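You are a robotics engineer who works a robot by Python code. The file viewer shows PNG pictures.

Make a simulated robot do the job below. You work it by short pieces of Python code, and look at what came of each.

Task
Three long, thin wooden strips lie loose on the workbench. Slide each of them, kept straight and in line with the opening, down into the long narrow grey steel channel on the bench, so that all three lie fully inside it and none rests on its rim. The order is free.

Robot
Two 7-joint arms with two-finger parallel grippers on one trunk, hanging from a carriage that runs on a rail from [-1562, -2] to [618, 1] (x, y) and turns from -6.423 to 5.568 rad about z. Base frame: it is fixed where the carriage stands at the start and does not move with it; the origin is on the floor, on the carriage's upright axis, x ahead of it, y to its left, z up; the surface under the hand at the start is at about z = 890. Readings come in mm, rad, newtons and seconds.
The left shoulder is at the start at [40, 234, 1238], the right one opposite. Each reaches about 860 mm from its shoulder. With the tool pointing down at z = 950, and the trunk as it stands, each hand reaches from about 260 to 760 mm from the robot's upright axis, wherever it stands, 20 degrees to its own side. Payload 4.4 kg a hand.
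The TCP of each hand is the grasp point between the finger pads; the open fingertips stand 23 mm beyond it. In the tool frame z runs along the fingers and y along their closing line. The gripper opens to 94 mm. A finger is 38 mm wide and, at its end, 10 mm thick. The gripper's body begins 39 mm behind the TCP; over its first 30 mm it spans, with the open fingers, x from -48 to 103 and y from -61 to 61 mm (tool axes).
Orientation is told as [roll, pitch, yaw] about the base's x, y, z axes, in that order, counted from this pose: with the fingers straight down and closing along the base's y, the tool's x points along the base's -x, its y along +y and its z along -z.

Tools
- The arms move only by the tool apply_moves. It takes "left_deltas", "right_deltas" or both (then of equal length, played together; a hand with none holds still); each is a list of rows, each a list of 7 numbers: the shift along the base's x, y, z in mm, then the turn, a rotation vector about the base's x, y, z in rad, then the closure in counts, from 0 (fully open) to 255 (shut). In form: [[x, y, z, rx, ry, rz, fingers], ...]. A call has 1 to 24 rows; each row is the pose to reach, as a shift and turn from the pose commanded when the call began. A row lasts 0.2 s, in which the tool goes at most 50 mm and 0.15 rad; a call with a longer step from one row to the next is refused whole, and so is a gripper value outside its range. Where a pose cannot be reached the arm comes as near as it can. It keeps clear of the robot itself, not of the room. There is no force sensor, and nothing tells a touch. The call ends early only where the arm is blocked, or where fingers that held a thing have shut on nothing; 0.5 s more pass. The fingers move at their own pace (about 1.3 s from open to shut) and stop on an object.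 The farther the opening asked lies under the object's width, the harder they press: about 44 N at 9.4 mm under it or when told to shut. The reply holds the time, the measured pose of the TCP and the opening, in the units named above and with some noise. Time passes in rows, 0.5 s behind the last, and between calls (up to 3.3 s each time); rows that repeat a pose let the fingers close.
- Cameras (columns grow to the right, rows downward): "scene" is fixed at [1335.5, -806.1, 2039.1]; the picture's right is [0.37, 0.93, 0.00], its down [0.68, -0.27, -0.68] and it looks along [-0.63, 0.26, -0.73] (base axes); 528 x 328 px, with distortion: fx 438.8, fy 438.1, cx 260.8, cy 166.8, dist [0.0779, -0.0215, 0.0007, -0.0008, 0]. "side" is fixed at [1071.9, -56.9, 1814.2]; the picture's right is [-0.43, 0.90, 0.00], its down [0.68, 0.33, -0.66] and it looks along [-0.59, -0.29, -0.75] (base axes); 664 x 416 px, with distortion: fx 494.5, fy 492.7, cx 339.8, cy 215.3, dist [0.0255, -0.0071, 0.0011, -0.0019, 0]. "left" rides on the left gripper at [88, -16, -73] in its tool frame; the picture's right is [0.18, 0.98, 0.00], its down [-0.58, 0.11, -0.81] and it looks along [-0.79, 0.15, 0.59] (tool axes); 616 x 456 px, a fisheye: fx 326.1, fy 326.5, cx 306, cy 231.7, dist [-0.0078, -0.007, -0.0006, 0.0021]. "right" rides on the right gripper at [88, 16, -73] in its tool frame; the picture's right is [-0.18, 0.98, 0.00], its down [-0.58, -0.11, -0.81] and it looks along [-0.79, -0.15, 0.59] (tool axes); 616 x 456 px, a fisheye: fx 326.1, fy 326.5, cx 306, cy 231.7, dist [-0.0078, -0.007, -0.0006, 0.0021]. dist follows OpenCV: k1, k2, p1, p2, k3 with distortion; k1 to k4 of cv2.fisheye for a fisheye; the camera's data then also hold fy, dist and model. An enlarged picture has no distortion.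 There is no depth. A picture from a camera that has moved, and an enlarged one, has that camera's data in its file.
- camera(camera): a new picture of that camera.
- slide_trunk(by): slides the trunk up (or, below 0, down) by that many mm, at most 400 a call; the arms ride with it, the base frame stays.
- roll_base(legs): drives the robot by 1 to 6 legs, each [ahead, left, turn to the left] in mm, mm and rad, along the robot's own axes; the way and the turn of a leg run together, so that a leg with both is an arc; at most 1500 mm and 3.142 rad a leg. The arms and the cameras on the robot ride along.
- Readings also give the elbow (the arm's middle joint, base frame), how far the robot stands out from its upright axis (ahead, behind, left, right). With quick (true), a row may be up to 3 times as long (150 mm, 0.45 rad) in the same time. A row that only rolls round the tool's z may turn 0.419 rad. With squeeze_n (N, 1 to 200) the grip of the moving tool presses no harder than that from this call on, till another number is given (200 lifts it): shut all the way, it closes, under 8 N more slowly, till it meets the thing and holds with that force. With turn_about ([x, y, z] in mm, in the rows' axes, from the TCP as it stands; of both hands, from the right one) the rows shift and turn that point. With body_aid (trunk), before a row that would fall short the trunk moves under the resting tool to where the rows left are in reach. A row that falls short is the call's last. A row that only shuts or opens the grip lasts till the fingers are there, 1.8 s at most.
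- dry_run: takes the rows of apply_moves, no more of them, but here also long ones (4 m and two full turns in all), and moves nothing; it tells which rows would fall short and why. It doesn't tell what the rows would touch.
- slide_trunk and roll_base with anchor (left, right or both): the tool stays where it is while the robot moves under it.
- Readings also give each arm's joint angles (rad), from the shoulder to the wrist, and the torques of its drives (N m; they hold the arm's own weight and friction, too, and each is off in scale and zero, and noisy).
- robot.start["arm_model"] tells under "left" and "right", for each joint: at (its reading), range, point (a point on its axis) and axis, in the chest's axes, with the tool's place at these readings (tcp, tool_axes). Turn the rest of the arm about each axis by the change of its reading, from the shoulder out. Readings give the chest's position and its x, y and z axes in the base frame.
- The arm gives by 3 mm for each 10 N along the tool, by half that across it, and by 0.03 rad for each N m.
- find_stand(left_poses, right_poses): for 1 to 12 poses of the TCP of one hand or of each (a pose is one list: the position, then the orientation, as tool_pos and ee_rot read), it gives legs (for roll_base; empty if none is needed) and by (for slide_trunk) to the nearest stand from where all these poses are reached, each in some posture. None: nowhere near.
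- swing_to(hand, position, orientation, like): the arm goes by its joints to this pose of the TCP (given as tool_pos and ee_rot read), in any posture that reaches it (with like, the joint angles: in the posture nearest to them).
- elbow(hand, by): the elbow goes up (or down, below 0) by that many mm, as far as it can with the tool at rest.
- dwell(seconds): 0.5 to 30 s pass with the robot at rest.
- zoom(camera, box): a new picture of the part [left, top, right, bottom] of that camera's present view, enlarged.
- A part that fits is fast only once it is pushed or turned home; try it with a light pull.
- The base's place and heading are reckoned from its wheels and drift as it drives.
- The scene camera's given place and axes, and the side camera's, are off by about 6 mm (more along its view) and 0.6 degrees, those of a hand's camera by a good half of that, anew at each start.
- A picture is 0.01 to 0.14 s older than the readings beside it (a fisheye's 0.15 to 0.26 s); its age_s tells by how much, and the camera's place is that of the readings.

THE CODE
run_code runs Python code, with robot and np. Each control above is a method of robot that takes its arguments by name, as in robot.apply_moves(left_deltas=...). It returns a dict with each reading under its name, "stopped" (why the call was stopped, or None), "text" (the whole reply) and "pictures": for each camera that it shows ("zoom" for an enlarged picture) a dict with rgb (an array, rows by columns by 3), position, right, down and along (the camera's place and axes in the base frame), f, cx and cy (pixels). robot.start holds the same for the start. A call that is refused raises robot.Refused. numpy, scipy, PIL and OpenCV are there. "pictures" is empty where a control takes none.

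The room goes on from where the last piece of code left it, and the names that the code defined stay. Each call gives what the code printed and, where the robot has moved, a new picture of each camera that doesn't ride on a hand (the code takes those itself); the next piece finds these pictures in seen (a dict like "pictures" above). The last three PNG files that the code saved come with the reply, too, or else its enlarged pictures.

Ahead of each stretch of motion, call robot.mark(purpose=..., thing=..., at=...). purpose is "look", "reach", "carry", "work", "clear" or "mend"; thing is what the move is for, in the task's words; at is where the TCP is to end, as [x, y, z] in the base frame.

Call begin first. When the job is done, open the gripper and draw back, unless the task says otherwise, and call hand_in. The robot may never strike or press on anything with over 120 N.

Request:
begin()

```text
The code runs in /workdir/runs/start0.
time_s: 0.0
left_tool_pos: [447.5, -39.9, 1272.0]
left_ee_rot: [-0.001, 0.0, 0.0]
left_opening: 94.2
left_joint angles: [1.679, 0.126, -1.134, 1.625, 1.714, -2.011, 1.555]
left_joint torques: [20.27, 0.44, 7.96, -0.81, -0.07, 0.18, 0.2]
left_elbow: [410.0, 253.7, 1290.0]
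right_tool_pos: [275.7, -405.3, 1238.2]
right_ee_rot: [0.0, -0.001, 0.0]
right_opening: 93.9
right_joint angles: [0.419, 2.183, -0.195, 2.339, 2.169, -1.388, 0.52]
right_joint torques: [3.34, 12.01, 7.35, -5.34, -0.15, -0.05, 0.01]
right_elbow: [-18.5, -543.4, 1442.6]
trunk travel left (down, up): [-375.0, 395.0]
robot x, y, heading: [2.5, 2.3, -0.003]
stands out: [502.0, 94.0, 322.0, 629.0]
chest position: [0.3, -0.7, 1238.0]
chest axes: [[1.0, 0.0, 0.0], [0.0, 1.0, 0.0], [0.0, 0.0, 1.0]]
at 0 s; pictures: scene, side
```

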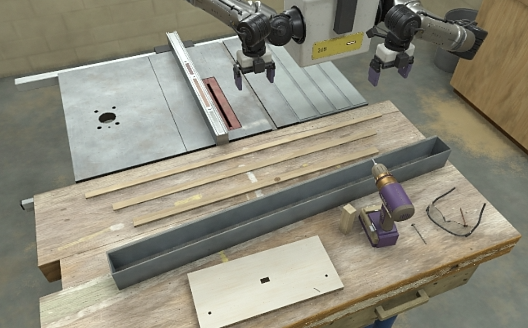

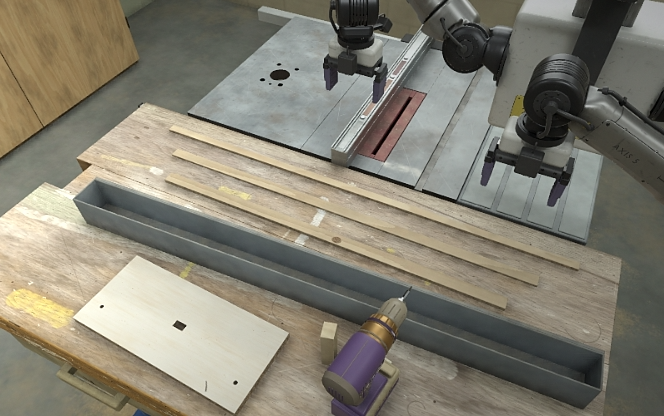

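```python
from PIL import Image
print(robot.start.keys())
print(robot.start['arm_model'])
for k,v in robot.start['pictures'].items():
    print(k,{a:b for a,b in v.items() if a!='rgb'})
r=robot.zoom(camera='side',box=[40,80,360,280]); z1=r['pictures']['zoom']; print({a:b for a,b in z1.items() if a!='rgb'}, z1['rgb'].shape)
r=robot.zoom(camera='side',box=[344,200,664,416]); z2=r['pictures']['zoom']
r=robot.zoom(camera='scene',box=[60,80,480,328]); z3=r['pictures']['zoom']
```

```text
dict_keys(['stopped', 'text', 'time_s', 'left_tool_pos', 'left_ee_rot', 'left_opening', 'left_joint angles', 'left_joint torques', 'left_elbow', 'right_tool_pos', 'right_ee_rot', 'right_opening', 'right_joint angles', 'right_joint torques', 'right_elbow', 'trunk travel left (down, up)', 'robot x, y, heading', 'stands out', 'chest position', 'chest axes', 'pictures', 'arm_model'])
{'left': {'at': [1.67831, 0.12531, -1.13516, 1.62473, 1.71444, -2.0101, 1.55526], 'range': [[-1.15192, 2.96706], [-0.40143, 2.56563], [-2.56563, 2.56563], [0.03491, 2.51327], [-2.86234, 2.86234], [-2.00713, 2.00713], [-3.00197, 3.00197]], 'point': [[40.0, 161.4, 0.0], [40.0, 234.3, 0.0], [150.8, 248.4, 12.0], [411.5, 253.0, 53.4], [443.9, 161.1, 101.7], [447.0, -39.2, 195.8], [447.0, -39.2, 140.8]], 'axis': [[0.0, -1.0, 0.0], [-0.1072, 0.0, 0.9942], [-0.9864, -0.125, -0.1064], [0.1496, -0.4186, -0.8958], [-0.0141, 0.905, -0.4253], [-0.9999, -0.0156, 0.0], [0.0, 0.0, 1.0]], 'slides': [False, False, False, False, False, False, False], 'tcp': [447.0, -39.2, 33.8], 'tool_axes': [[-1.0, 0.0, 0.0], [0.0, 1.0, 0.0], [0.0, 0.0, -1.0]]}, 'right': {'at': [0.41923, 2.18306, -0.1953, 2.33944, 2.16997, -1.38754, 0.51941], 'range': [[-1.15192, 2.96706], [-0.40143, 2.56563], [-2.56563, 2.56563], [0.03491, 2.51327], [-2.86234, 2.86234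], [-2.00713, 2.00713], [-3.00197, 3.00197]], 'point': [[40.0, -161.4, 0.0], [40.0, -234.4, 0.0], [13.7, -326.3, 59.0], [-17.6, -544.3, 204.6], [86.9, -514.2, 202.9], [275.8, -406.1, 162.6], [275.8, -406.0, 107.6]], 'axis': [[0.0, -1.0, 0.0], [-0.9134, 0.0, -0.407], [-0.2339, -0.8183, 0.525], [-0.1495, 0.5638, 0.8123], [0.8533, 0.4887, -0.1821], [0.4969, -0.8678, -0.0005], [-0.0001, 0.0005, -1.0]], 'slides': [False, False, False, False, False, False, False], 'tcp': [275.8, -406.0, 0.6], 'tool_axes': [[-1.0, -0.0005, 0.0001], [-0.0005, 1.0, 0.0005], [-0.0001, 0.0005, -1.0]]}}
scene {'position': array([1335.5, -806.1, 2039.1]), 'right': array([0.3728, 0.9279, 0.    ]), 'down': array([ 0.6767, -0.2719, -0.6843]), 'along': array([-0.6349,  0.2551, -0.7292]), 'f': 438.8, 'cx': 260.8, 'cy': 166.8, 'fy': 438.1, 'dist': array([ 0.0779, -0.0215,  0.0007, -0.0008,  0.    ]), 'model': 'radial', 'age_s': 0.086}
right {'position': array([ 187.9, -391.1, 1310.5]), 'right': array([1.840e-01, 9.829e-01, 7.000e-04]), 'down': array([ 0.5815, -0.1095,  0.8062]), 'along': array([ 0.7925, -0.1479, -0.5917]), 'f': 326.1, 'cx': 306.0, 'cy': 231.7, 'fy': 326.5, 'dist': array([-0.0078, -0.007 , -0.0006,  0.0021]), 'model': 'fisheye', 'age_s': 0.188}
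left {'position': array([ 359.2,  -55.6, 1344. ]), 'right': array([-0.1838,  0.9829, -0.0011]), 'down': array([0.5821, 0.1098, 0.8057]), 'along': array([ 0.792 ,  0.1475, -0.5924]), 'f': 326.1, 'cx': 306.0, 'cy': 231.7, 'fy': 326.5, 'dist': array([-0.0078, -0.007 , -0.0006,  0.0021]), 'model': 'fisheye', 'age_s': 0.161}
side {'position': array([1071.9,  -56.9, 1814.2]), 'right': array([-0.435 ,  0.9004,  0.    ]), 'down': array([ 0.6779,  0.3275, -0.6582]), 'along': array([-0.5927, -0.2863, -0.7528]), 'f': 494.5, 'cx': 339.8, 'cy': 215.3, 'fy': 492.7, 'dist': array([ 0.0255, -0.0071,  0.0011, -0.0019,  0.    ]), 'model': 'radial', 'age_s': 0.094}
{'position': array([1071.9,  -56.9, 1814.2]), 'right': array([-0.435 ,  0.9004,  0.    ]), 'down': array([ 0.6779,  0.3275, -0.6582]), 'along': array([-0.5927, -0.2863, -0.7528]), 'f': 1023.3, 'cx': 617.6, 'cy': 280.7, 'age_s': 0.094} (415, 664, 3)
at 0 s; pictures: 002_zoom.png, 003_zoom.png, 004_zoom.png
```

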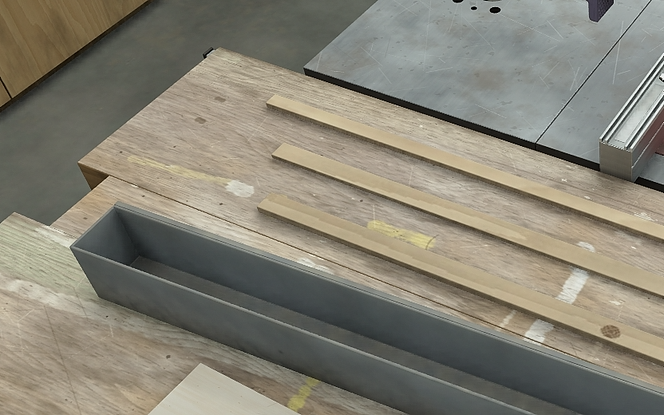

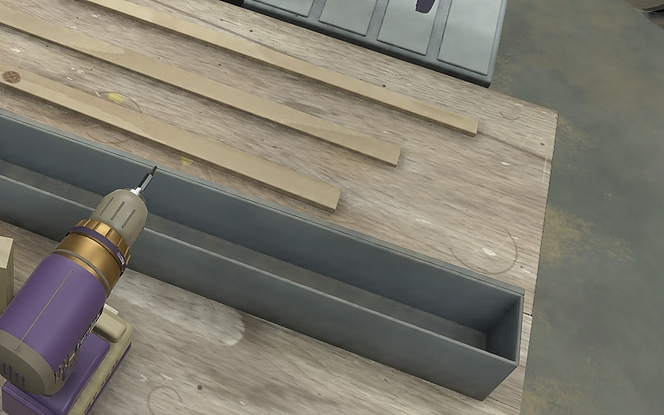

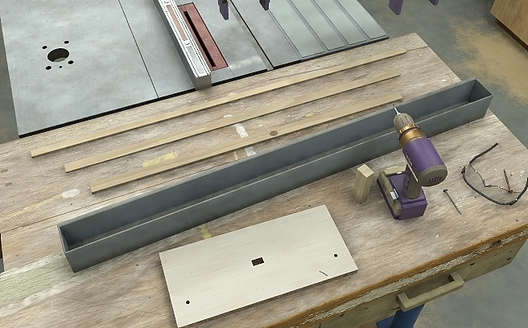

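```python
import cv2
def ray(p,u,v):
    if p.get('model')=='fisheye':
        K=np.array([[p['f'],0,p['cx']],[0,p['fy'],p['cy']],[0,0,1.]])
        x,y=cv2.fisheye.undistortPoints(np.array([[[u,v]]],float),K,np.array(p['dist'],float))[0,0]
    elif 'dist' in p:
        K=np.array([[p['f'],0,p['cx']],[0,p['fy'],p['cy']],[0,0,1.]])
        x,y=cv2.undistortPoints(np.array([[[u,v]]],float),K,np.array(p['dist'],float))[0,0]
    else:
        x=(u-p['cx'])/p['f']; y=(v-p['cy'])/p['f']
    d=x*np.array(p['right'])+y*np.array(p['down'])+np.array(p['along'])
    return np.array(p['position'],float), d/np.linalg.norm(d)
def onz(p,u,v,z):
    o,d=ray(p,u,v); return o+d*(z-o[2])/d[2]
def proj(p,P):
    P=np.atleast_2d(P).astype(float)-np.array(p['position'])
    c=np.stack([P@np.array(p['right']),P@np.array(p['down']),P@np.array(p['along'])],1)
    if p.get('model')=='fisheye':
        K=np.array([[p['f'],0,p['cx']],[0,p['fy'],p['cy']],[0,0,1.]])
        return cv2.fisheye.projectPoints(c[:,None,:],np.zeros(3),np.zeros(3),K,np.array(p['dist'],float))[0][:,0]
    if 'dist' in p:
        K=np.array([[p['f'],0,p['cx']],[0,p['fy'],p['cy']],[0,0,1.]])
        return cv2.projectPoints(c[:,None,:],np.zeros(3),np.zeros(3),K,np.array(p['dist'],float))[0][:,0]
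    return np.stack([p['cx']+p['f']*c[:,0]/c[:,2],p['cy']+p['f']*c[:,1]/c[:,2]],1)
def tri(*rs):
    A=np.zeros((3,3));b=np.zeros(3)
    for o,d in rs:
        M=np.eye(3)-np.outer(d,d);A+=M;b+=M@o
    P=np.linalg.solve(A,b)
    return P,[round(float(np.linalg.norm(np.cross(P-o,d))),1) for o,d in rs]
def zoom(cam,box,name=None,scale=1):
    p=robot.zoom(camera=cam,box=box)['pictures']['zoom']
    if name:
        im=Image.fromarray(p['rgb'])
        if scale!=1: im=im.resize((int(im.width*scale),int(im.height*scale)),Image.BICUBIC)
        im.save(name)
    return p
np.set_printoptions(precision=3,suppress=True)
sA=zoom('side',[130,115,240,190],'a.png')
sB=zoom('side',[485,250,595,319],'b.png')
cA=zoom('scene',[72,180,160,235],'c.png')
```

```text
at 0 s; pictures: a.png, b.png, c.png
```

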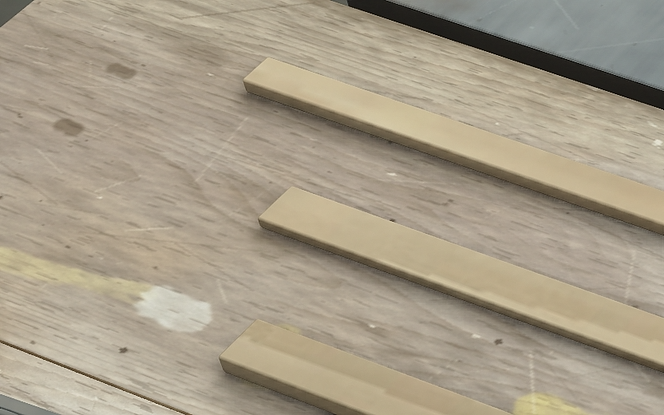

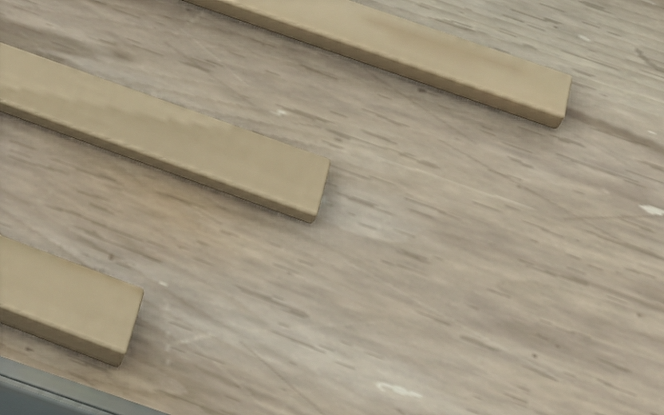

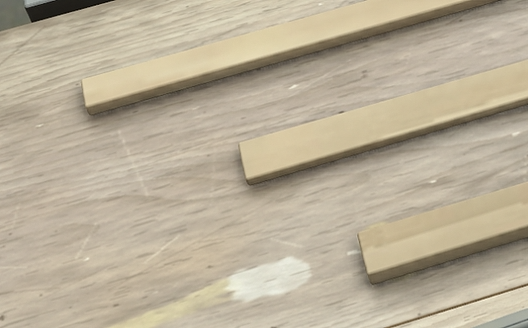

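```python
cB=zoom('scene',[335,105,423,160],'a.png')
cC=zoom('scene',[90,240,178,295],'b.png')
cD=zoom('scene',[385,125,473,180],'c.png')
```

```text
at 0 s; pictures: a.png, b.png, c.png
```

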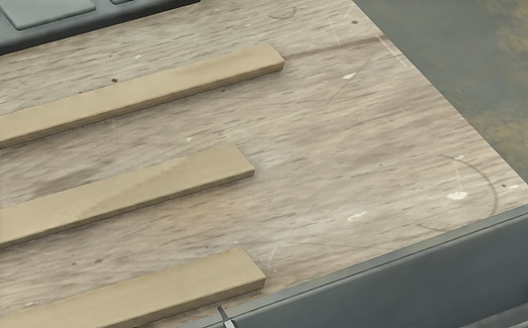

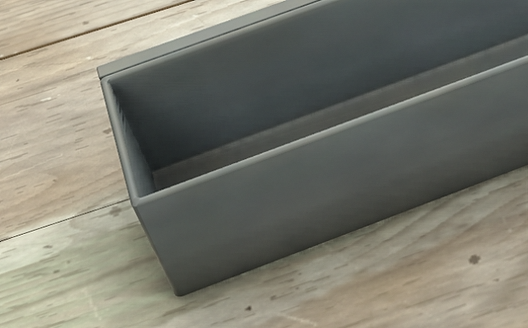

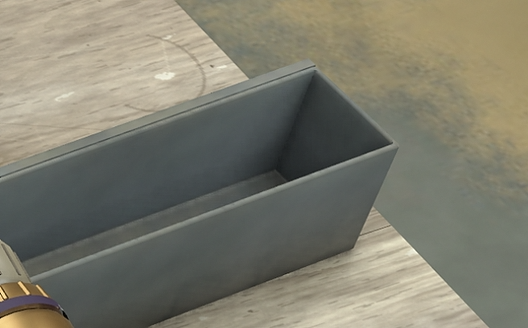

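```python
sC=zoom('side',[55,168,165,237],'a.png')
sD=zoom('side',[520,338,630,407],'b.png')
sE=zoom('side',[300,270,520,408],'c.png')
```

```text
at 0 s; pictures: a.png, b.png, c.png
```

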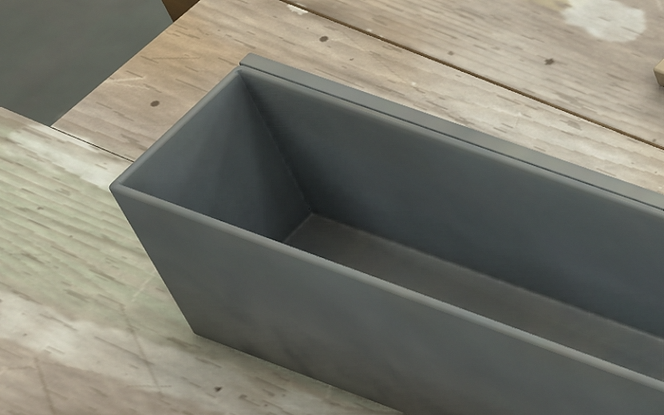

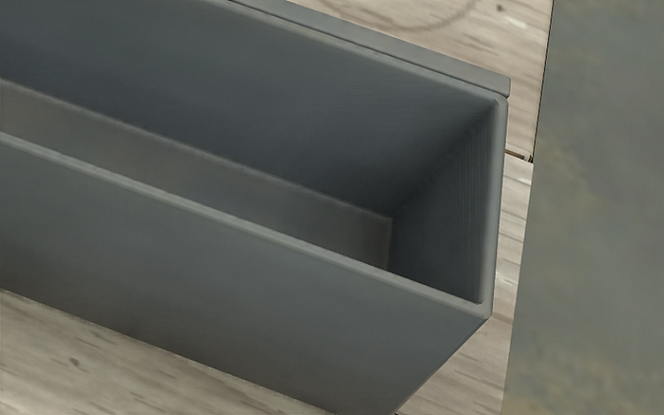

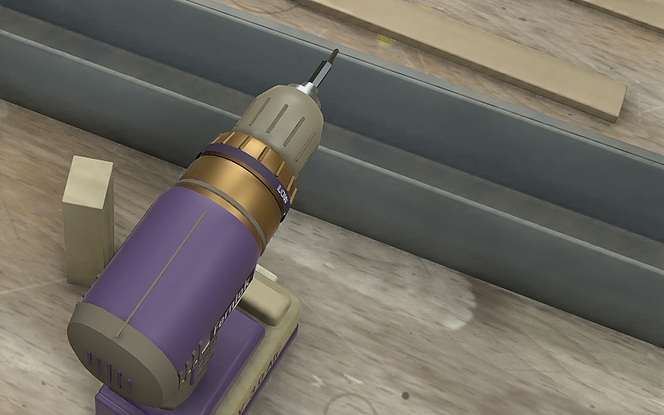

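```python
pts={
's1 -y far':((sA,267,57),(cA,81,81)),
's1 -y near':((sA,244,81),(cA,86,107)),
's2 -y far':((sA,292,186),(cA,239,143)),
's2 -y near':((sA,258,219),(cA,247,178)),
's3 -y far':((sA,255,320),(cA,358,233)),
's3 -y near':((sA,219,358),(cA,368,274)),
's1 +y far':((sB,572,74),(cB,268,42)),
's1 +y near':((sB,564,117),(cB,285,61)),
's2 +y far':((sB,330,159),(cB,233,143)),
's2 +y near':((sB,316,215),(cB,255,169)),
's3 +y far':((sB,143,290),(cB,240,247)),
's3 +y near':((sB,124,353),(cB,266,277)),
'ch -y far(inner)':((sC,240,71),(cC,108,81)),
'ch -y farlip':((sC,250,54),(cC,97,67)),
'ch -y near(outer)':((sC,110,187),(cC,133,205)),
'ch -y near bottom':((sC,193,333),(cC,178,296)),
'ch -y floor far':((sC,313,213),(cC,153,171)),
'ch +y far(inner)':((sD,497,101),(cD,315,70)),
'ch +y farlip':((sD,511,79),(cD,309,60)),
'ch +y near(outer)':((sD,491,317),(cD,398,146)),
'ch +y floor far':((sD,392,219),(cD,276,170)),
'drill tip':((sE,337,49),(cB,220,307)),
}
T={}
for k,(a,b) in pts.items():
    P,e=tri(ray(*a),ray(*b)); T[k]=P
    print(k,P,e)
for c in ('left','right'):
    p=robot.camera(camera=c)['pictures'][c]
    Image.fromarray(p['rgb']).save(c+'.png')
```

```text
s1 -y far [ 242.744 -995.89   899.2  ] [3.2, 3.2]
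s1 -y near [ 262.43  -995.727  897.92 ] [3.6, 3.6]
s2 -y far [ 318.972 -920.683  897.451] [3.0, 3.0]
s2 -y near [ 346.11  -920.391  897.783] [3.5, 3.5]
s3 -y far [ 409.089 -870.961  902.571] [3.0, 3.0]
s3 -y near [ 436.34  -871.186  900.987] [2.9, 2.9]
s1 +y far [241.797 146.285 900.038] [0.8, 0.8]
s1 +y near [262.551 146.699 899.21 ] [1.0, 1.0]
s2 +y far [318.855  71.684 897.847] [0.9, 0.9]
s2 +y near [345.21   71.98  897.119] [1.1, 1.1]
s3 +y far [406.414  22.141 900.231] [1.3, 1.3]
s3 +y near [435.91   22.017 901.372] [1.2, 1.2]
ch -y far(inner) [ 562.568 -950.506  978.001] [2.3, 2.3]
ch -y farlip [ 553.223 -954.076  978.02 ] [2.5, 2.5]
ch -y near(outer) [ 632.143 -950.059  977.526] [2.3, 2.3]
ch -y near bottom [ 633.156 -949.371  892.757] [2.9, 2.9]
ch -y floor far [ 563.448 -948.962  896.398] [2.7, 2.7]
ch +y far(inner) [506.975 194.523 976.956] [0.3, 0.3]
ch +y farlip [497.255 197.797 975.852] [0.0, 0.0]
ch +y near(outer) [575.032 202.046 973.51 ] [0.2, 0.2]
ch +y floor far [508.163 193.871 894.355] [0.5, 0.5]
drill tip [ 595.26  -149.585 1091.614] [0.2, 0.2]
at 0 s; pictures: left.png, right.png
```

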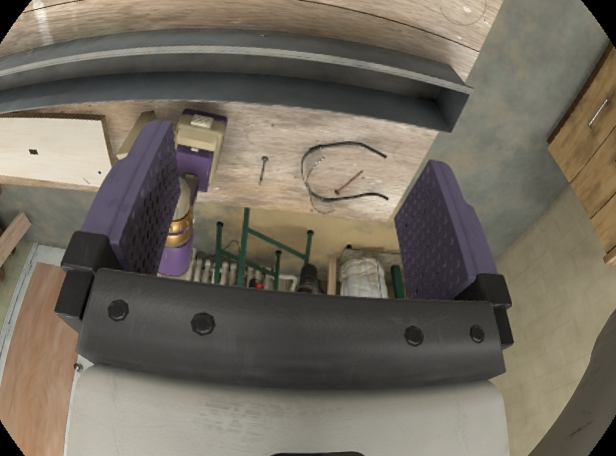

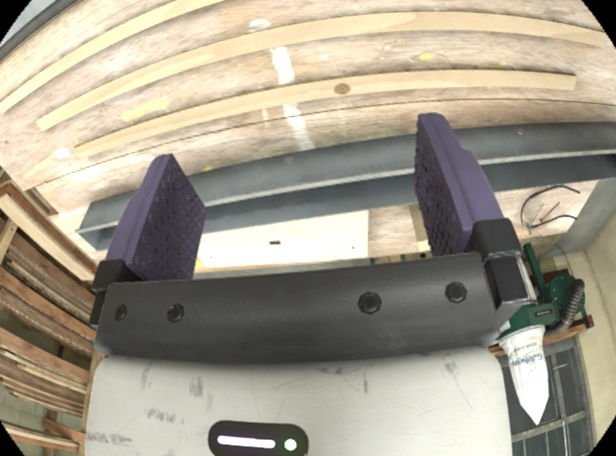

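```python
sF=zoom('side',[468,130,598,211],'a.png',1.5)
sG=zoom('side',[300,38,410,107],'b.png',1.5)
cG=zoom('scene',[212,42,300,97],'c.png',2)
```

```text
at 0 s; pictures: a.png, b.png, c.png
```

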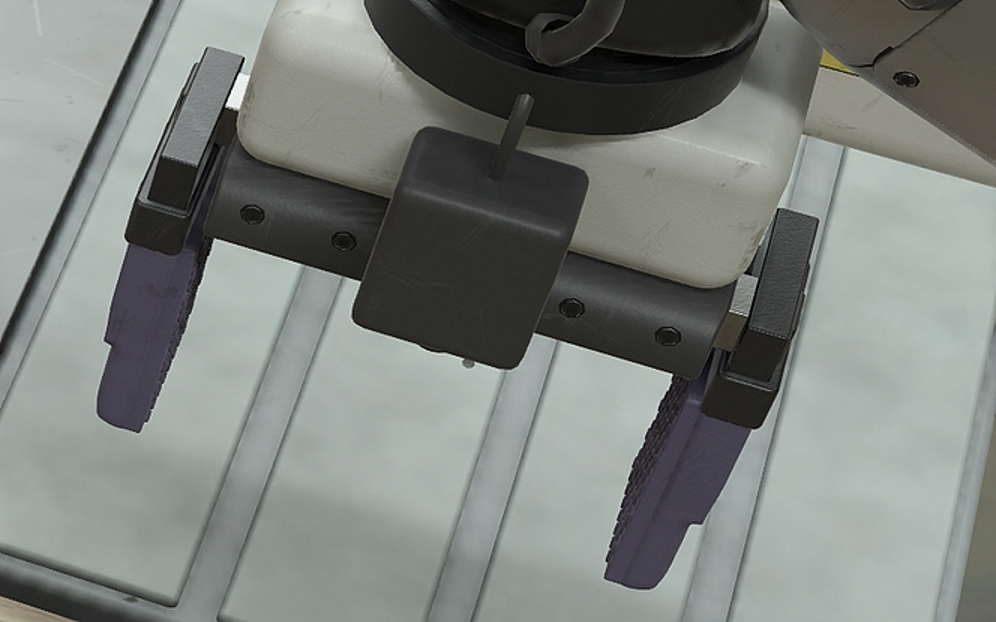

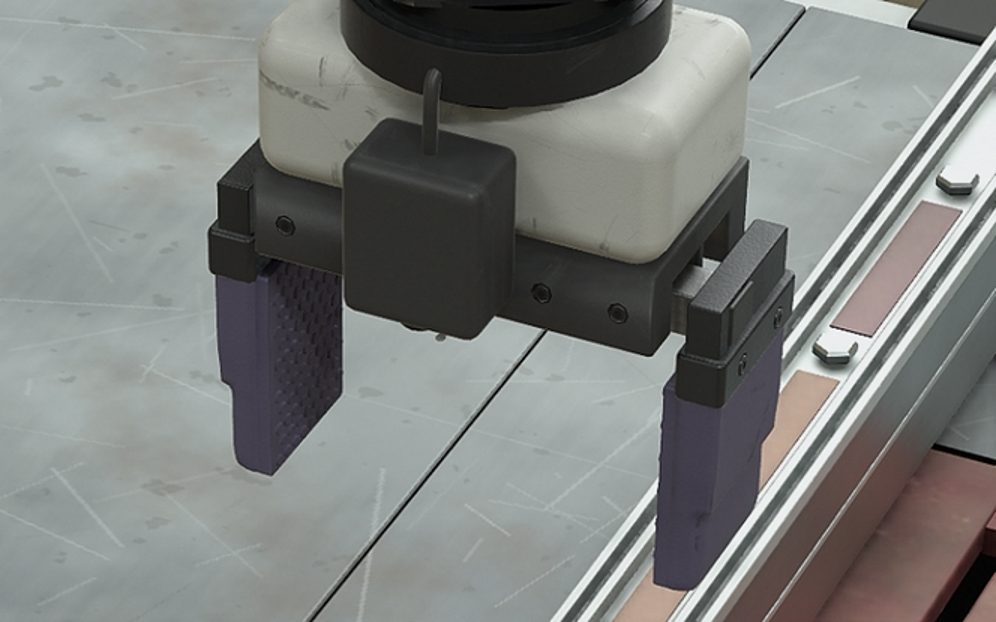

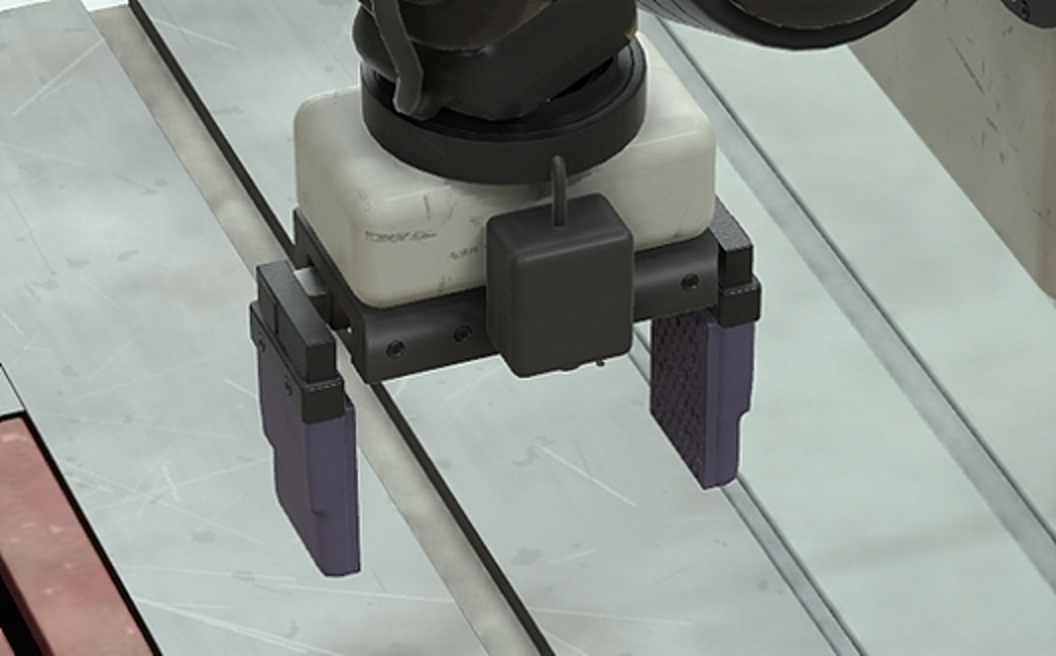

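```python
lA=zoom('left',[385,60,488,136],'a.png',1.5)
rA=zoom('right',[20,95,123,171],'b.png',1.5)
rB=zoom('right',[513,20,616,96],'c.png',1.5)
print({a:b for a,b in lA.items() if a!='rgb'})
print({a:b for a,b in rA.items() if a!='rgb'})
```

```text
{'position': array([ 359.2,  -55.6, 1344. ]), 'right': array([-0.184,  0.983, -0.001]), 'down': array([0.582, 0.11 , 0.806]), 'along': array([ 0.792,  0.147, -0.592]), 'f': 1357.1, 'cx': -346.4, 'cy': 970.5, 'age_s': 0.161}
{'position': array([ 187.9, -391.1, 1310.5]), 'right': array([0.184, 0.983, 0.001]), 'down': array([ 0.582, -0.11 ,  0.806]), 'along': array([ 0.792, -0.148, -0.592]), 'f': 857.5, 'cx': 1164.8, 'cy': 676.9, 'age_s': 0.188}
at 0 s; pictures: a.png, b.png, c.png
```

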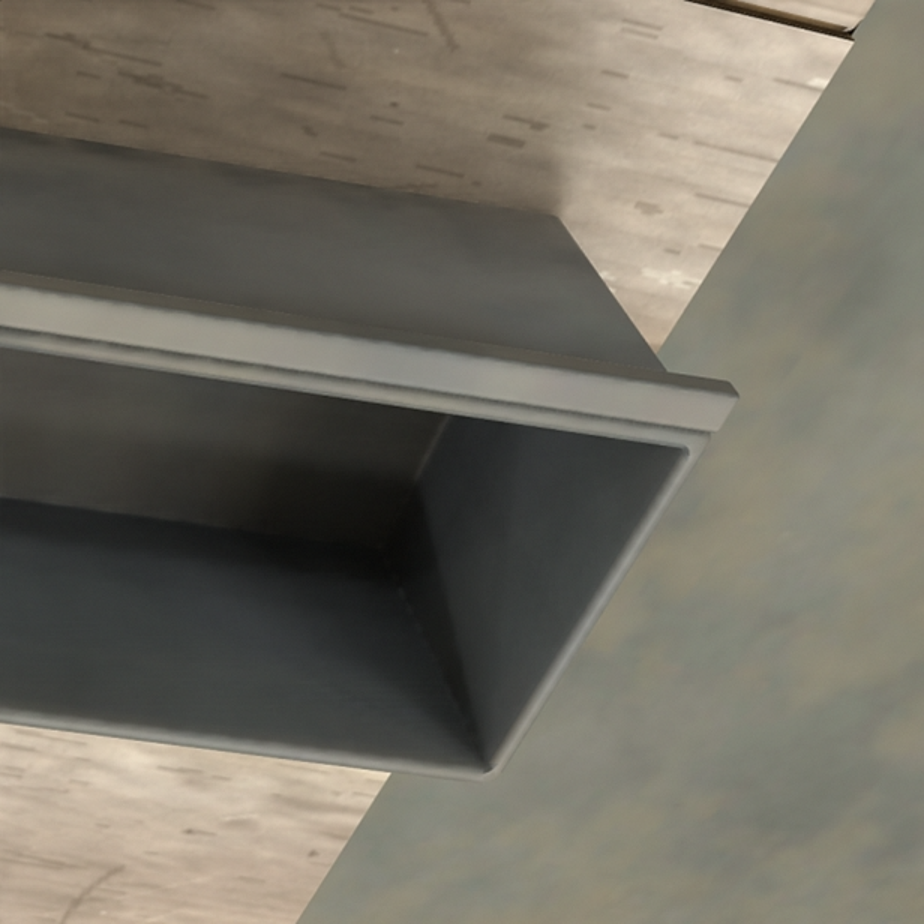

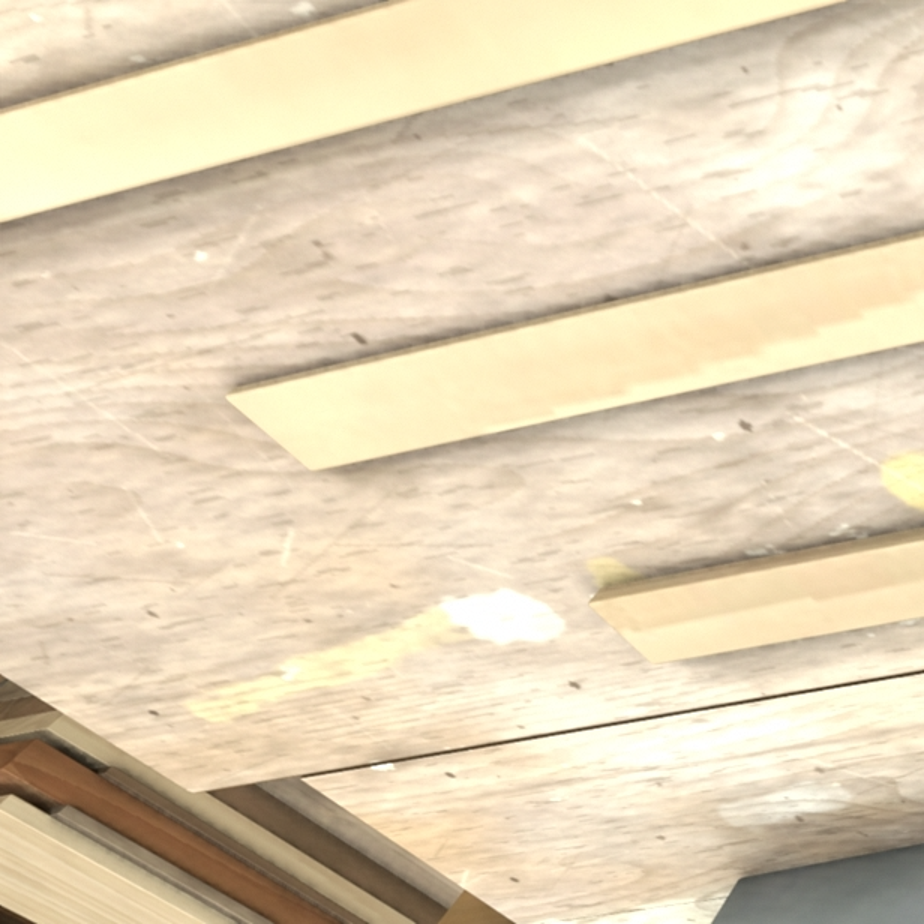

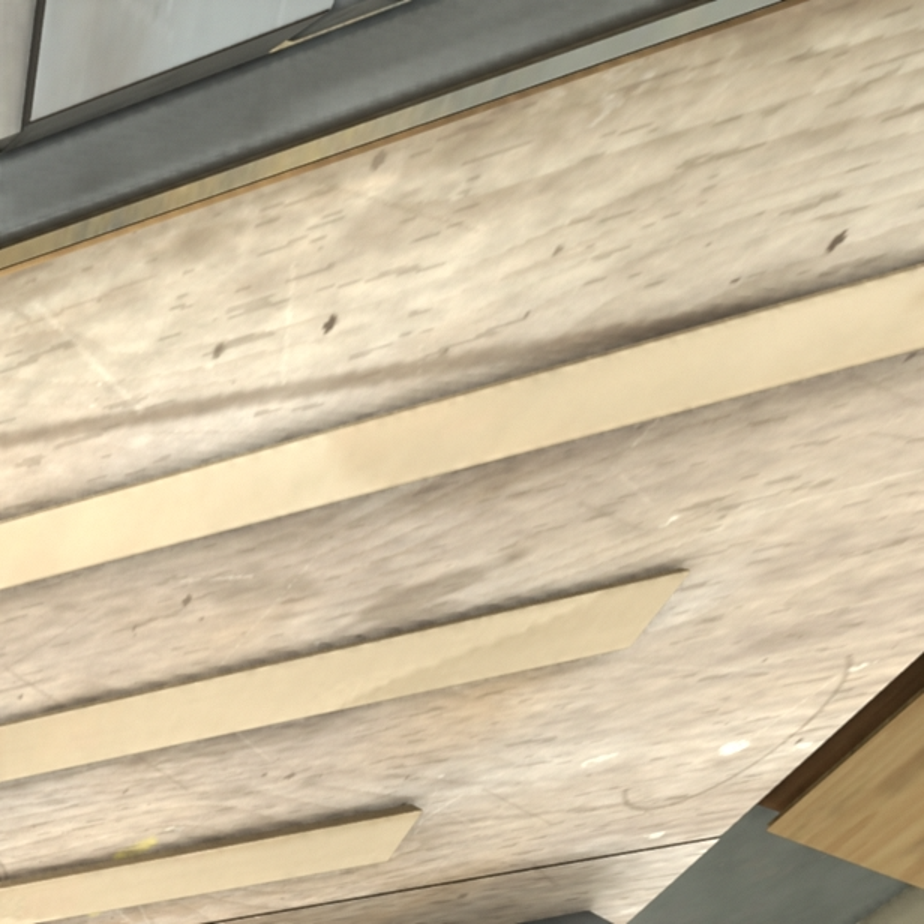

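```python
rC=zoom('right',[55,180,158,256],'a.png',1.5)
rD=zoom('right',[180,0,400,163],'b.png',1.5)
sH=zoom('side',[270,170,400,251],'c.png',1.5)
```

```text
at 0 s; pictures: a.png, b.png, c.png
```

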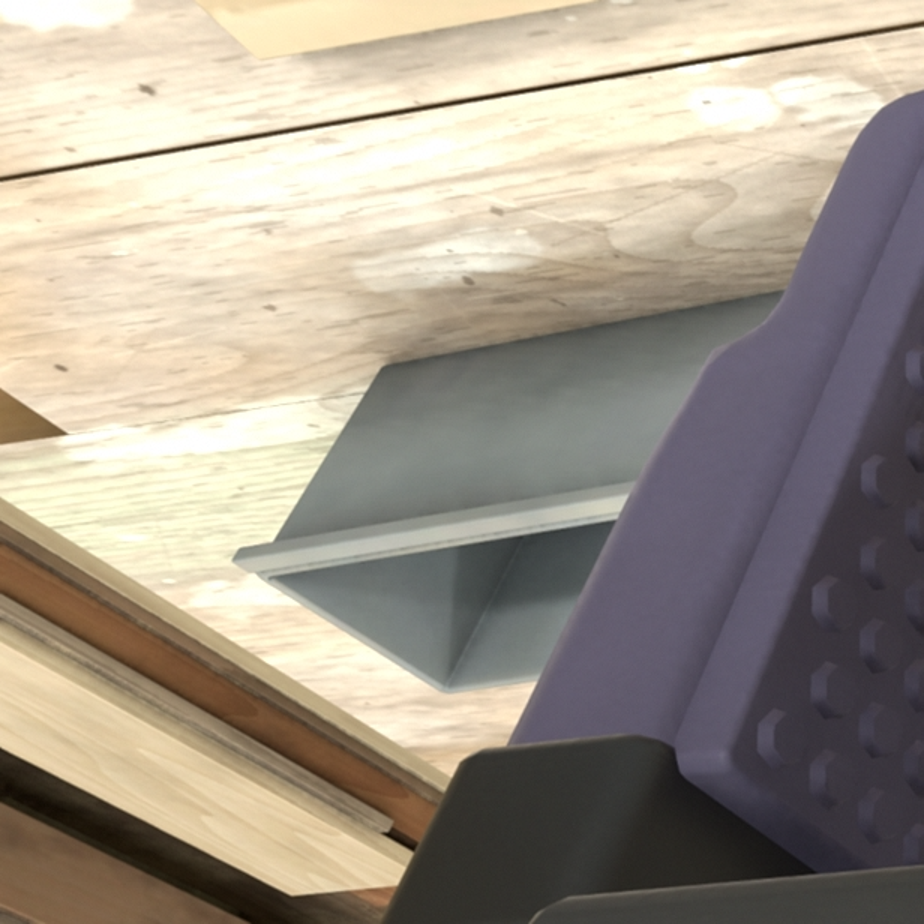

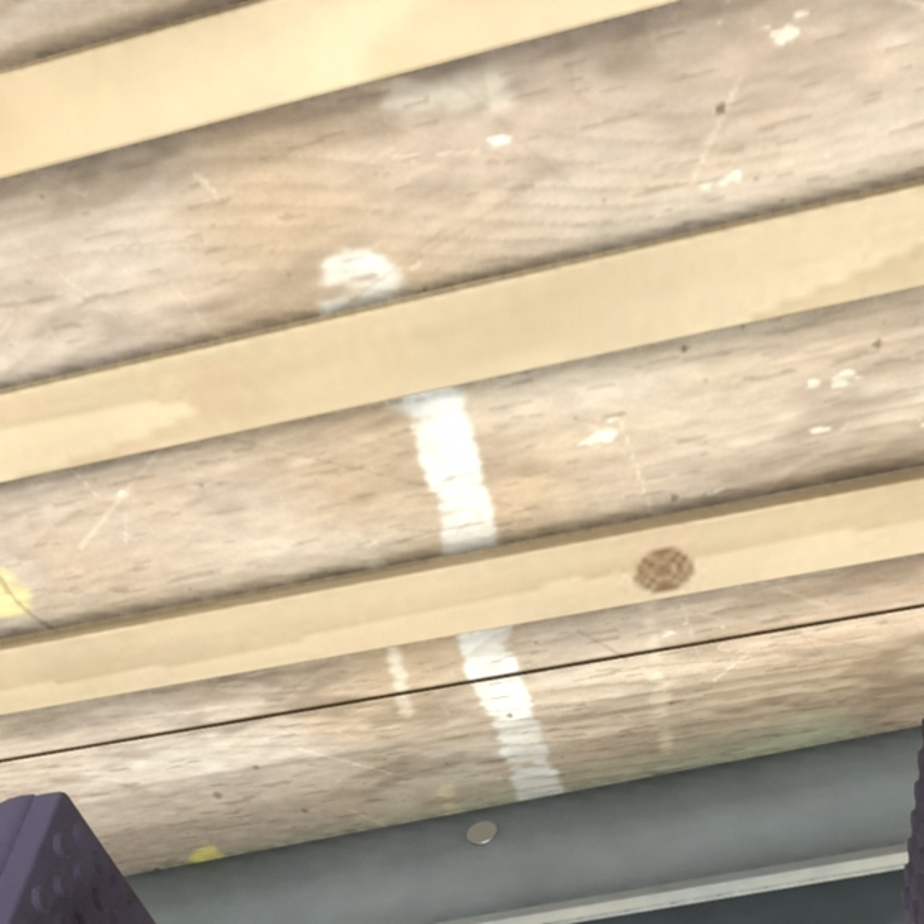

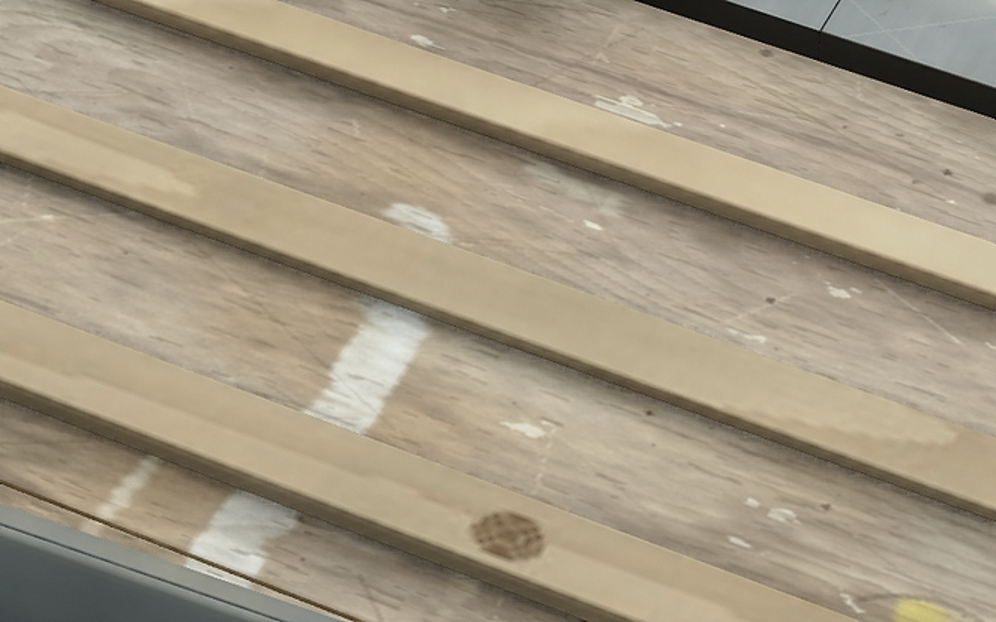

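```python
from scipy.optimize import least_squares
from scipy.spatial.transform import Rotation as Rot
def sc(u,v,s): return ((u+.5)/s-.5,(v+.5)/s-.5)
obs=[]  # (cam, pic, name, u, v, sigma)
for k,(a,b) in pts.items():
    obs.append(('side',a[0],k,a[1],a[2],1.5)); obs.append(('scene',b[0],k,b[1],b[2],1.5))
def add(cam,p,s,d,sig=1.5):
    for k,(u,v) in d.items(): obs.append((cam,p,k,*sc(u,v,s),sig))
add('right',rA,1.5,{'s2 -y far':(226,397),'s2 -y near':(314,470),'s3 -y far':(589,602),'s3 -y near':(653,662),'b1':(573,685),'b2':(359,339),'b3':(745,425),'b4':(200,256)},2)
add('side',sA,1,{'b1':(123,350),'b2':(392,220),'b3':(498,341),'b4':(391,174)})
add('side',sC,1,{'b1':(549,61),'b9':(154,103),'b10':(323,39)}); add('scene',cA,1,{'b4':(293,87)})
add('right',rB,1.5,{'s2 +y far':(686,572),'s2 +y near':(630,648),'s3 +y far':(421,810),'s3 +y near':(388,860)},2)
add('right',rC,1.5,{'ch -y farlip':(233,560),'ch -y far(inner)':(268,578),'ch -y near(outer)':(444,692),'b1':(147,89),'b9':(61,368),'b10':(270,308)},2)
add('left',lA,1.5,{'ch +y farlip':(740,396),'ch +y far(inner)':(688,449),'ch +y near(outer)':(494,780),'ch +y near(inner)':(488,769),'b11':(852,41)},2)
add('side',sD,1,{'ch +y near(inner)':(480,303),'b11':(532,164)})
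add('right',rD,1.5,{'s3 knot':(663,569),'b5':(720,107),'b6':(684,348),'b7':(498,140),'b8':(820,429)})
add('side',sH,1.5,{'s3 knot':(507,536),'b5':(770,300),'b6':(650,413),'b7':(593,225),'b8':(739,542)})
add('side',sG,1.5,{'R-b1':(285,225),'R+b2':(541,293),'R+b1':(617,313),'R-t':(272,474)})
add('scene',cG,2,{'R-b1':(395,348),'R-b2':(462,333),'R+b1':(689,282),'R+t':(704,489)})
add('side',sF,1.5,{'L-b1':(252,214),'L-b2':(343,241),'L+b2':(571,307),'L+b1':(668,336),'L-t':(140,432),'L+t':(605,579)})
cams=['side','scene','left','right']
def corr(p,c):
    q=dict(p); R=Rot.from_rotvec(c[3:]).as_matrix()
    q['position']=np.array(p['position'])+c[:3]
    for a in('right','down','along'): q[a]=R@np.array(p[a])
    return q
TCP0={'R':np.array([275.8,-405.8,1238.4]),'L':np.array([447.4,-39.9,1271.9])}
def BA(verbose=True):
    names=sorted({o[2] for o in obs if o[2][0] not in 'RL'})
    X0=[tri(*[ray(o[1],o[3],o[4]) for o in obs if o[2]==n])[0] for n in names]
    x0=np.concatenate([np.zeros(24),[30,50,40,22,17],[890,898,896,900,976],np.ravel(X0)])
    def un(x):
        C={c:x[6*i:6*i+6] for i,c in enumerate(cams)}; h=x[24:29]; zz=x[29:34]
        P={n:x[34+3*i:37+3*i] for i,n in enumerate(names)}
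        for H in 'RL':
            for s,sg in(('+',1),('-',-1)):
                P[H+s+'b1']=TCP0[H]+[h[0],sg*h[2],h[1]];P[H+s+'b2']=TCP0[H]+[h[0],sg*h[3],h[1]];P[H+s+'t']=TCP0[H]+[h[4],sg*47.5,-23]
        return C,h,zz,P
    def res(x):
        C,h,zz,P=un(x); r=[]
        for c,p,n,u,v,sig in obs:
            if n[0] in 'RL': sig=3
            r+=list((proj(corr(p,C[c]),P[n])[0]-[u,v])/sig)
        for c in cams:
            k=1 if c in('side','scene') else .6
            r+=list(C[c][:3]/(5*k))+list(C[c][3:]/(0.008*k))
        for n in names:
            if n[0]=='b' or 'bottom' in n: r.append((P[n][2]-zz[0])/.3)
            elif n[0]=='s': r.append((P[n][2]-zz[int(n[1])])/.3)
            elif n.startswith('ch') and 'floor' not in n: r.append((P[n][2]-zz[4])/.7)
        r.append((zz[0]-890)/3)
        return np.array(r)
    s=least_squares(res,x0,x_scale='jac')
    C,h,zz,P=un(s.x)
    if verbose:
        print('cost',s.cost,len(s.fun),len(x0))
        for c in cams: print(c,C[c][:3],C[c][3:]*1000)
        print(h,zz)
        for n in names: print(n,P[n])
        for i,o in enumerate(obs):
            if np.abs(s.fun[2*i:2*i+2]).max()>1.8: print('bad',o[0],o[2],s.fun[2*i:2*i+2])
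    return C,h,zz,P
C,h,zz,P=BA()
```

```text
cost 1601.8876594413803 259 139
side [  7.444   2.7   -10.09 ] [ 0.967 18.589  3.562]
scene [ 7.287  3.347 -6.506] [1.552 7.564 6.947]
left [-5.229  3.641 -6.26 ] [3.568 4.054 0.464]
right [-0.077  6.63   3.459] [-5.228  6.593 -1.393]
[28.295 49.409 39.118 21.455 17.458] [891.541 897.058 895.916 898.328 973.83 ]
b1 [ 438.403 -925.578  890.841]
b10 [ 505.2   -986.509  894.629]
b11 [454.973 234.996 891.251]
b2 [ 305.16  -866.667  891.374]
b3 [ 354.179 -766.787  891.3  ]
b4 [ 275.893 -889.399  891.245]
b5 [ 279.859 -348.062  891.454]
b6 [ 341.987 -363.135  891.395]
b7 [ 274.982 -415.204  891.46 ]
b8 [ 377.827 -315.855  891.358]
b9 [  534.878 -1061.831   891.042]
ch +y far(inner) [496.69  196.849 974.759]
ch +y farlip [486.894 199.982 974.347]
ch +y floor far [496.676 196.16  892.421]
ch +y near(inner) [564.211 200.062 974.225]
ch +y near(outer) [566.754 203.346 973.777]
ch -y far(inner) [ 557.019 -952.399  973.509]
ch -y farlip [ 547.54  -956.112  973.412]
ch -y floor far [ 557.003 -950.291  890.298]
ch -y near bottom [ 629.482 -947.539  891.16 ]
ch -y near(outer) [ 627.239 -951.01   972.781]
drill tip [ 588.678 -148.111 1089.003]
s1 +y far [225.303 148.88  897.095]
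s1 +y near [247.381 149.006 897.074]
s1 -y far [ 234.899 -999.618  897.066]
s1 -y near [ 255.845 -998.585  896.998]
s2 +y far [306.681  72.926 896.09 ]
s2 +y near [333.371  73.45  896.009]
s2 -y far [ 310.948 -923.782  895.809]
s2 -y near [ 338.132 -923.266  895.755]
s3 +y far [395.351  23.612 898.4  ]
s3 +y near [424.168  23.906 898.394]
s3 -y far [ 400.487 -873.767  898.26 ]
s3 -y near [ 429.007 -873.118  898.17 ]
s3 knot [ 414.733 -378.414  898.417]
bad side s2 -y far [-0.3   -1.831]
bad side s2 -y near [ 0.009 -2.585]
bad side s3 -y near [-0.342 -2.235]
bad side ch -y far(inner) [-0.625 -2.645]
bad side ch -y farlip [-0.333 -2.833]
bad side ch -y near(outer) [-0.973 -3.109]
bad side ch -y near bottom [-2.725 -2.86 ]
bad scene ch -y near bottom [ 3.23  -0.768]
bad right s2 -y far [ 1.947 -0.264]
bad right s2 -y near [1.923 0.33 ]
bad right s3 -y far [1.917 0.382]
bad right s3 -y near [2.37  0.287]
bad right b1 [2.393 1.171]
bad side b1 [-0.125 -3.953]
bad side b2 [-0.05  -2.459]
bad side b3 [ 0.146 -2.632]
bad side b4 [-0.113 -2.734]
bad side b1 [-0.062 -4.039]
bad side b9 [-0.212 -5.377]
bad side b10 [ 6.139 40.931]
bad right ch -y farlip [ 3.261 -1.148]
bad right ch -y far(inner) [ 3.519 -1.587]
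bad right ch -y near(outer) [ 3.716 -0.923]
bad right b1 [2.668 1.885]
bad right b9 [3.769 2.251]
bad right b10 [-31.458  -4.977]
bad left b11 [0.525 1.854]
at 0 s; pictures: none, as the robot has not moved
```

```python
obs=[o for o in obs if o[2]!='b10']
C,h,zz,P=BA()
def d(a,b): return np.linalg.norm(P[a]-P[b])
print('s1',d('s1 +y far','s1 -y far'),d('s1 +y near','s1 -y near'),'s2',d('s2 +y far','s2 -y far'),'s3',d('s3 +y far','s3 -y far'))
print('ch',d('ch +y far(inner)','ch -y far(inner)'),d('ch +y farlip','ch -y farlip'),d('ch +y near(outer)','ch -y near(outer)'),d('ch +y floor far','ch -y floor far'),d('ch +y far(inner)','ch +y near(inner)'))
```

```text
cost 11.226325983949476 254 136
side [ 0.255  3.129 -2.005] [-2.816  5.098  0.998]
scene [-0.526 -1.17   3.844] [ 1.24  -2.464  3.455]
left [-1.11   1.661 -2.896] [0.268 0.555 1.145]
right [1.207 4.455 1.01 ] [-3.68  -1.695 -1.145]
[26.149 47.749 39.215 21.499 18.199] [889.344 896.926 895.691 899.112 976.076]
b1 [ 441.502 -928.347  889.331]
b11 [461.038 233.871 889.249]
b2 [ 308.929 -868.185  889.413]
b3 [ 357.595 -768.787  889.351]
b4 [ 279.571 -890.544  889.348]
b5 [ 284.536 -349.401  889.325]
b6 [ 346.425 -364.646  889.34 ]
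b7 [ 279.558 -416.577  889.353]
b8 [ 382.21  -317.409  889.327]
b9 [  537.565 -1066.389   889.334]
ch +y far(inner) [502.743 194.925 976.427]
ch +y farlip [492.95  198.082 975.922]
ch +y floor far [504.177 193.845 894.525]
ch +y near(inner) [570.115 197.979 976.419]
ch +y near(outer) [572.707 201.281 975.966]
ch -y far(inner) [ 559.299 -953.955  976.104]
ch -y farlip [ 549.87  -957.578  975.963]
ch -y floor far [ 560.054 -952.421  893.993]
ch -y near bottom [ 629.737 -953.028  889.401]
ch -y near(outer) [ 629.211 -953.212  975.728]
drill tip [ 591.064 -149.178 1090.218]
s1 +y far [234.213 147.087 896.949]
s1 +y near [255.983 147.242 896.933]
s1 -y far [  237.744 -1000.624   896.939]
s1 -y near [ 258.516 -999.78   896.882]
s2 +y far [312.939  71.861 895.713]
s2 +y near [339.604  72.321 895.674]
s2 -y far [ 314.828 -924.494  895.703]
s2 -y near [ 341.769 -924.233  895.675]
s3 +y far [401.73   22.236 899.098]
s3 +y near [430.374  22.487 899.121]
s3 -y far [ 403.933 -874.97   899.122]
s3 -y near [ 432.243 -874.583  899.057]
s3 knot [ 418.996 -379.762  899.162]
s1 1147.7164622467903 1147.0250175361637 s2 996.3564778143427 s3 897.2088246621345
ch 1150.271479796381 1157.0606020704472 1155.875531761659 1147.6273228186806 67.44065140444361
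at 0 s; pictures: none, as the robot has not moved
```

```python
base={c:robot.start['pictures'][c] for c in cams}
def zat(cam,Pw,w,n=4,p0=None):
    p0=p0 or base[cam]
    u,v=proj(corr(p0,C[cam]),Pw)[0]; H,W=p0['rgb'].shape[:2]; hh=w*H/W
    box=[u-w/2,v-hh/2,u+w/2,v+hh/2]
    box=[int(round(b)) for b in box]
    ps=[robot.zoom(camera=cam,box=box)['pictures']['zoom'] for i in range(n)]
    p=dict(ps[0]); p['rgb']=np.mean([q['rgb'].astype(float) for q in ps],0)
    return p
def stretch(a):
    lo,hi=np.percentile(a,[0.5,99.5]); return np.clip((a-lo)/(hi-lo),0,1)**0.8*255
def sheet(ps,name,cols=2,st=True):
    H=max(p['rgb'].shape[0] for p in ps);W=max(p['rgb'].shape[1] for p in ps)
    rows=(len(ps)+cols-1)//cols; im=np.zeros((H*rows,W*cols,3),np.uint8)
    for i,p in enumerate(ps):
        a=stretch(p['rgb']) if st else p['rgb']; im[i//cols*H:i//cols*H+a.shape[0],i%cols*W:i%cols*W+a.shape[1]]=a
    Image.fromarray(im).save(name); print(name,'cell',W,H)
Z1=[zat('side',(P['s1 +y far']+P['s1 +y near'])/2,24),zat('side',(P['s1 -y far']+P['s1 -y near'])/2,24),zat('side',P['ch +y far(inner)'],24),zat('side',P['ch -y far(inner)'],24),zat('side',P['ch +y near(inner)'],24),zat('side',P['ch -y near(outer)'],24)]
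sheet(Z1,'a.png')
Z2=[zat('scene',(P['s1 +y far']+P['s1 +y near'])/2,16),zat('scene',(P['s1 -y far']+P['s1 -y near'])/2,16),zat('scene',P['ch +y far(inner)'],16),zat('scene',P['ch -y far(inner)'],16),zat('scene',P['ch +y near(inner)'],16),zat('scene',P['ch -y near(outer)'],16)]
sheet(Z2,'b.png')
```

```text
a.png cell 664 415
b.png cell 528 328
at 0 s; pictures: a.png, b.png
```

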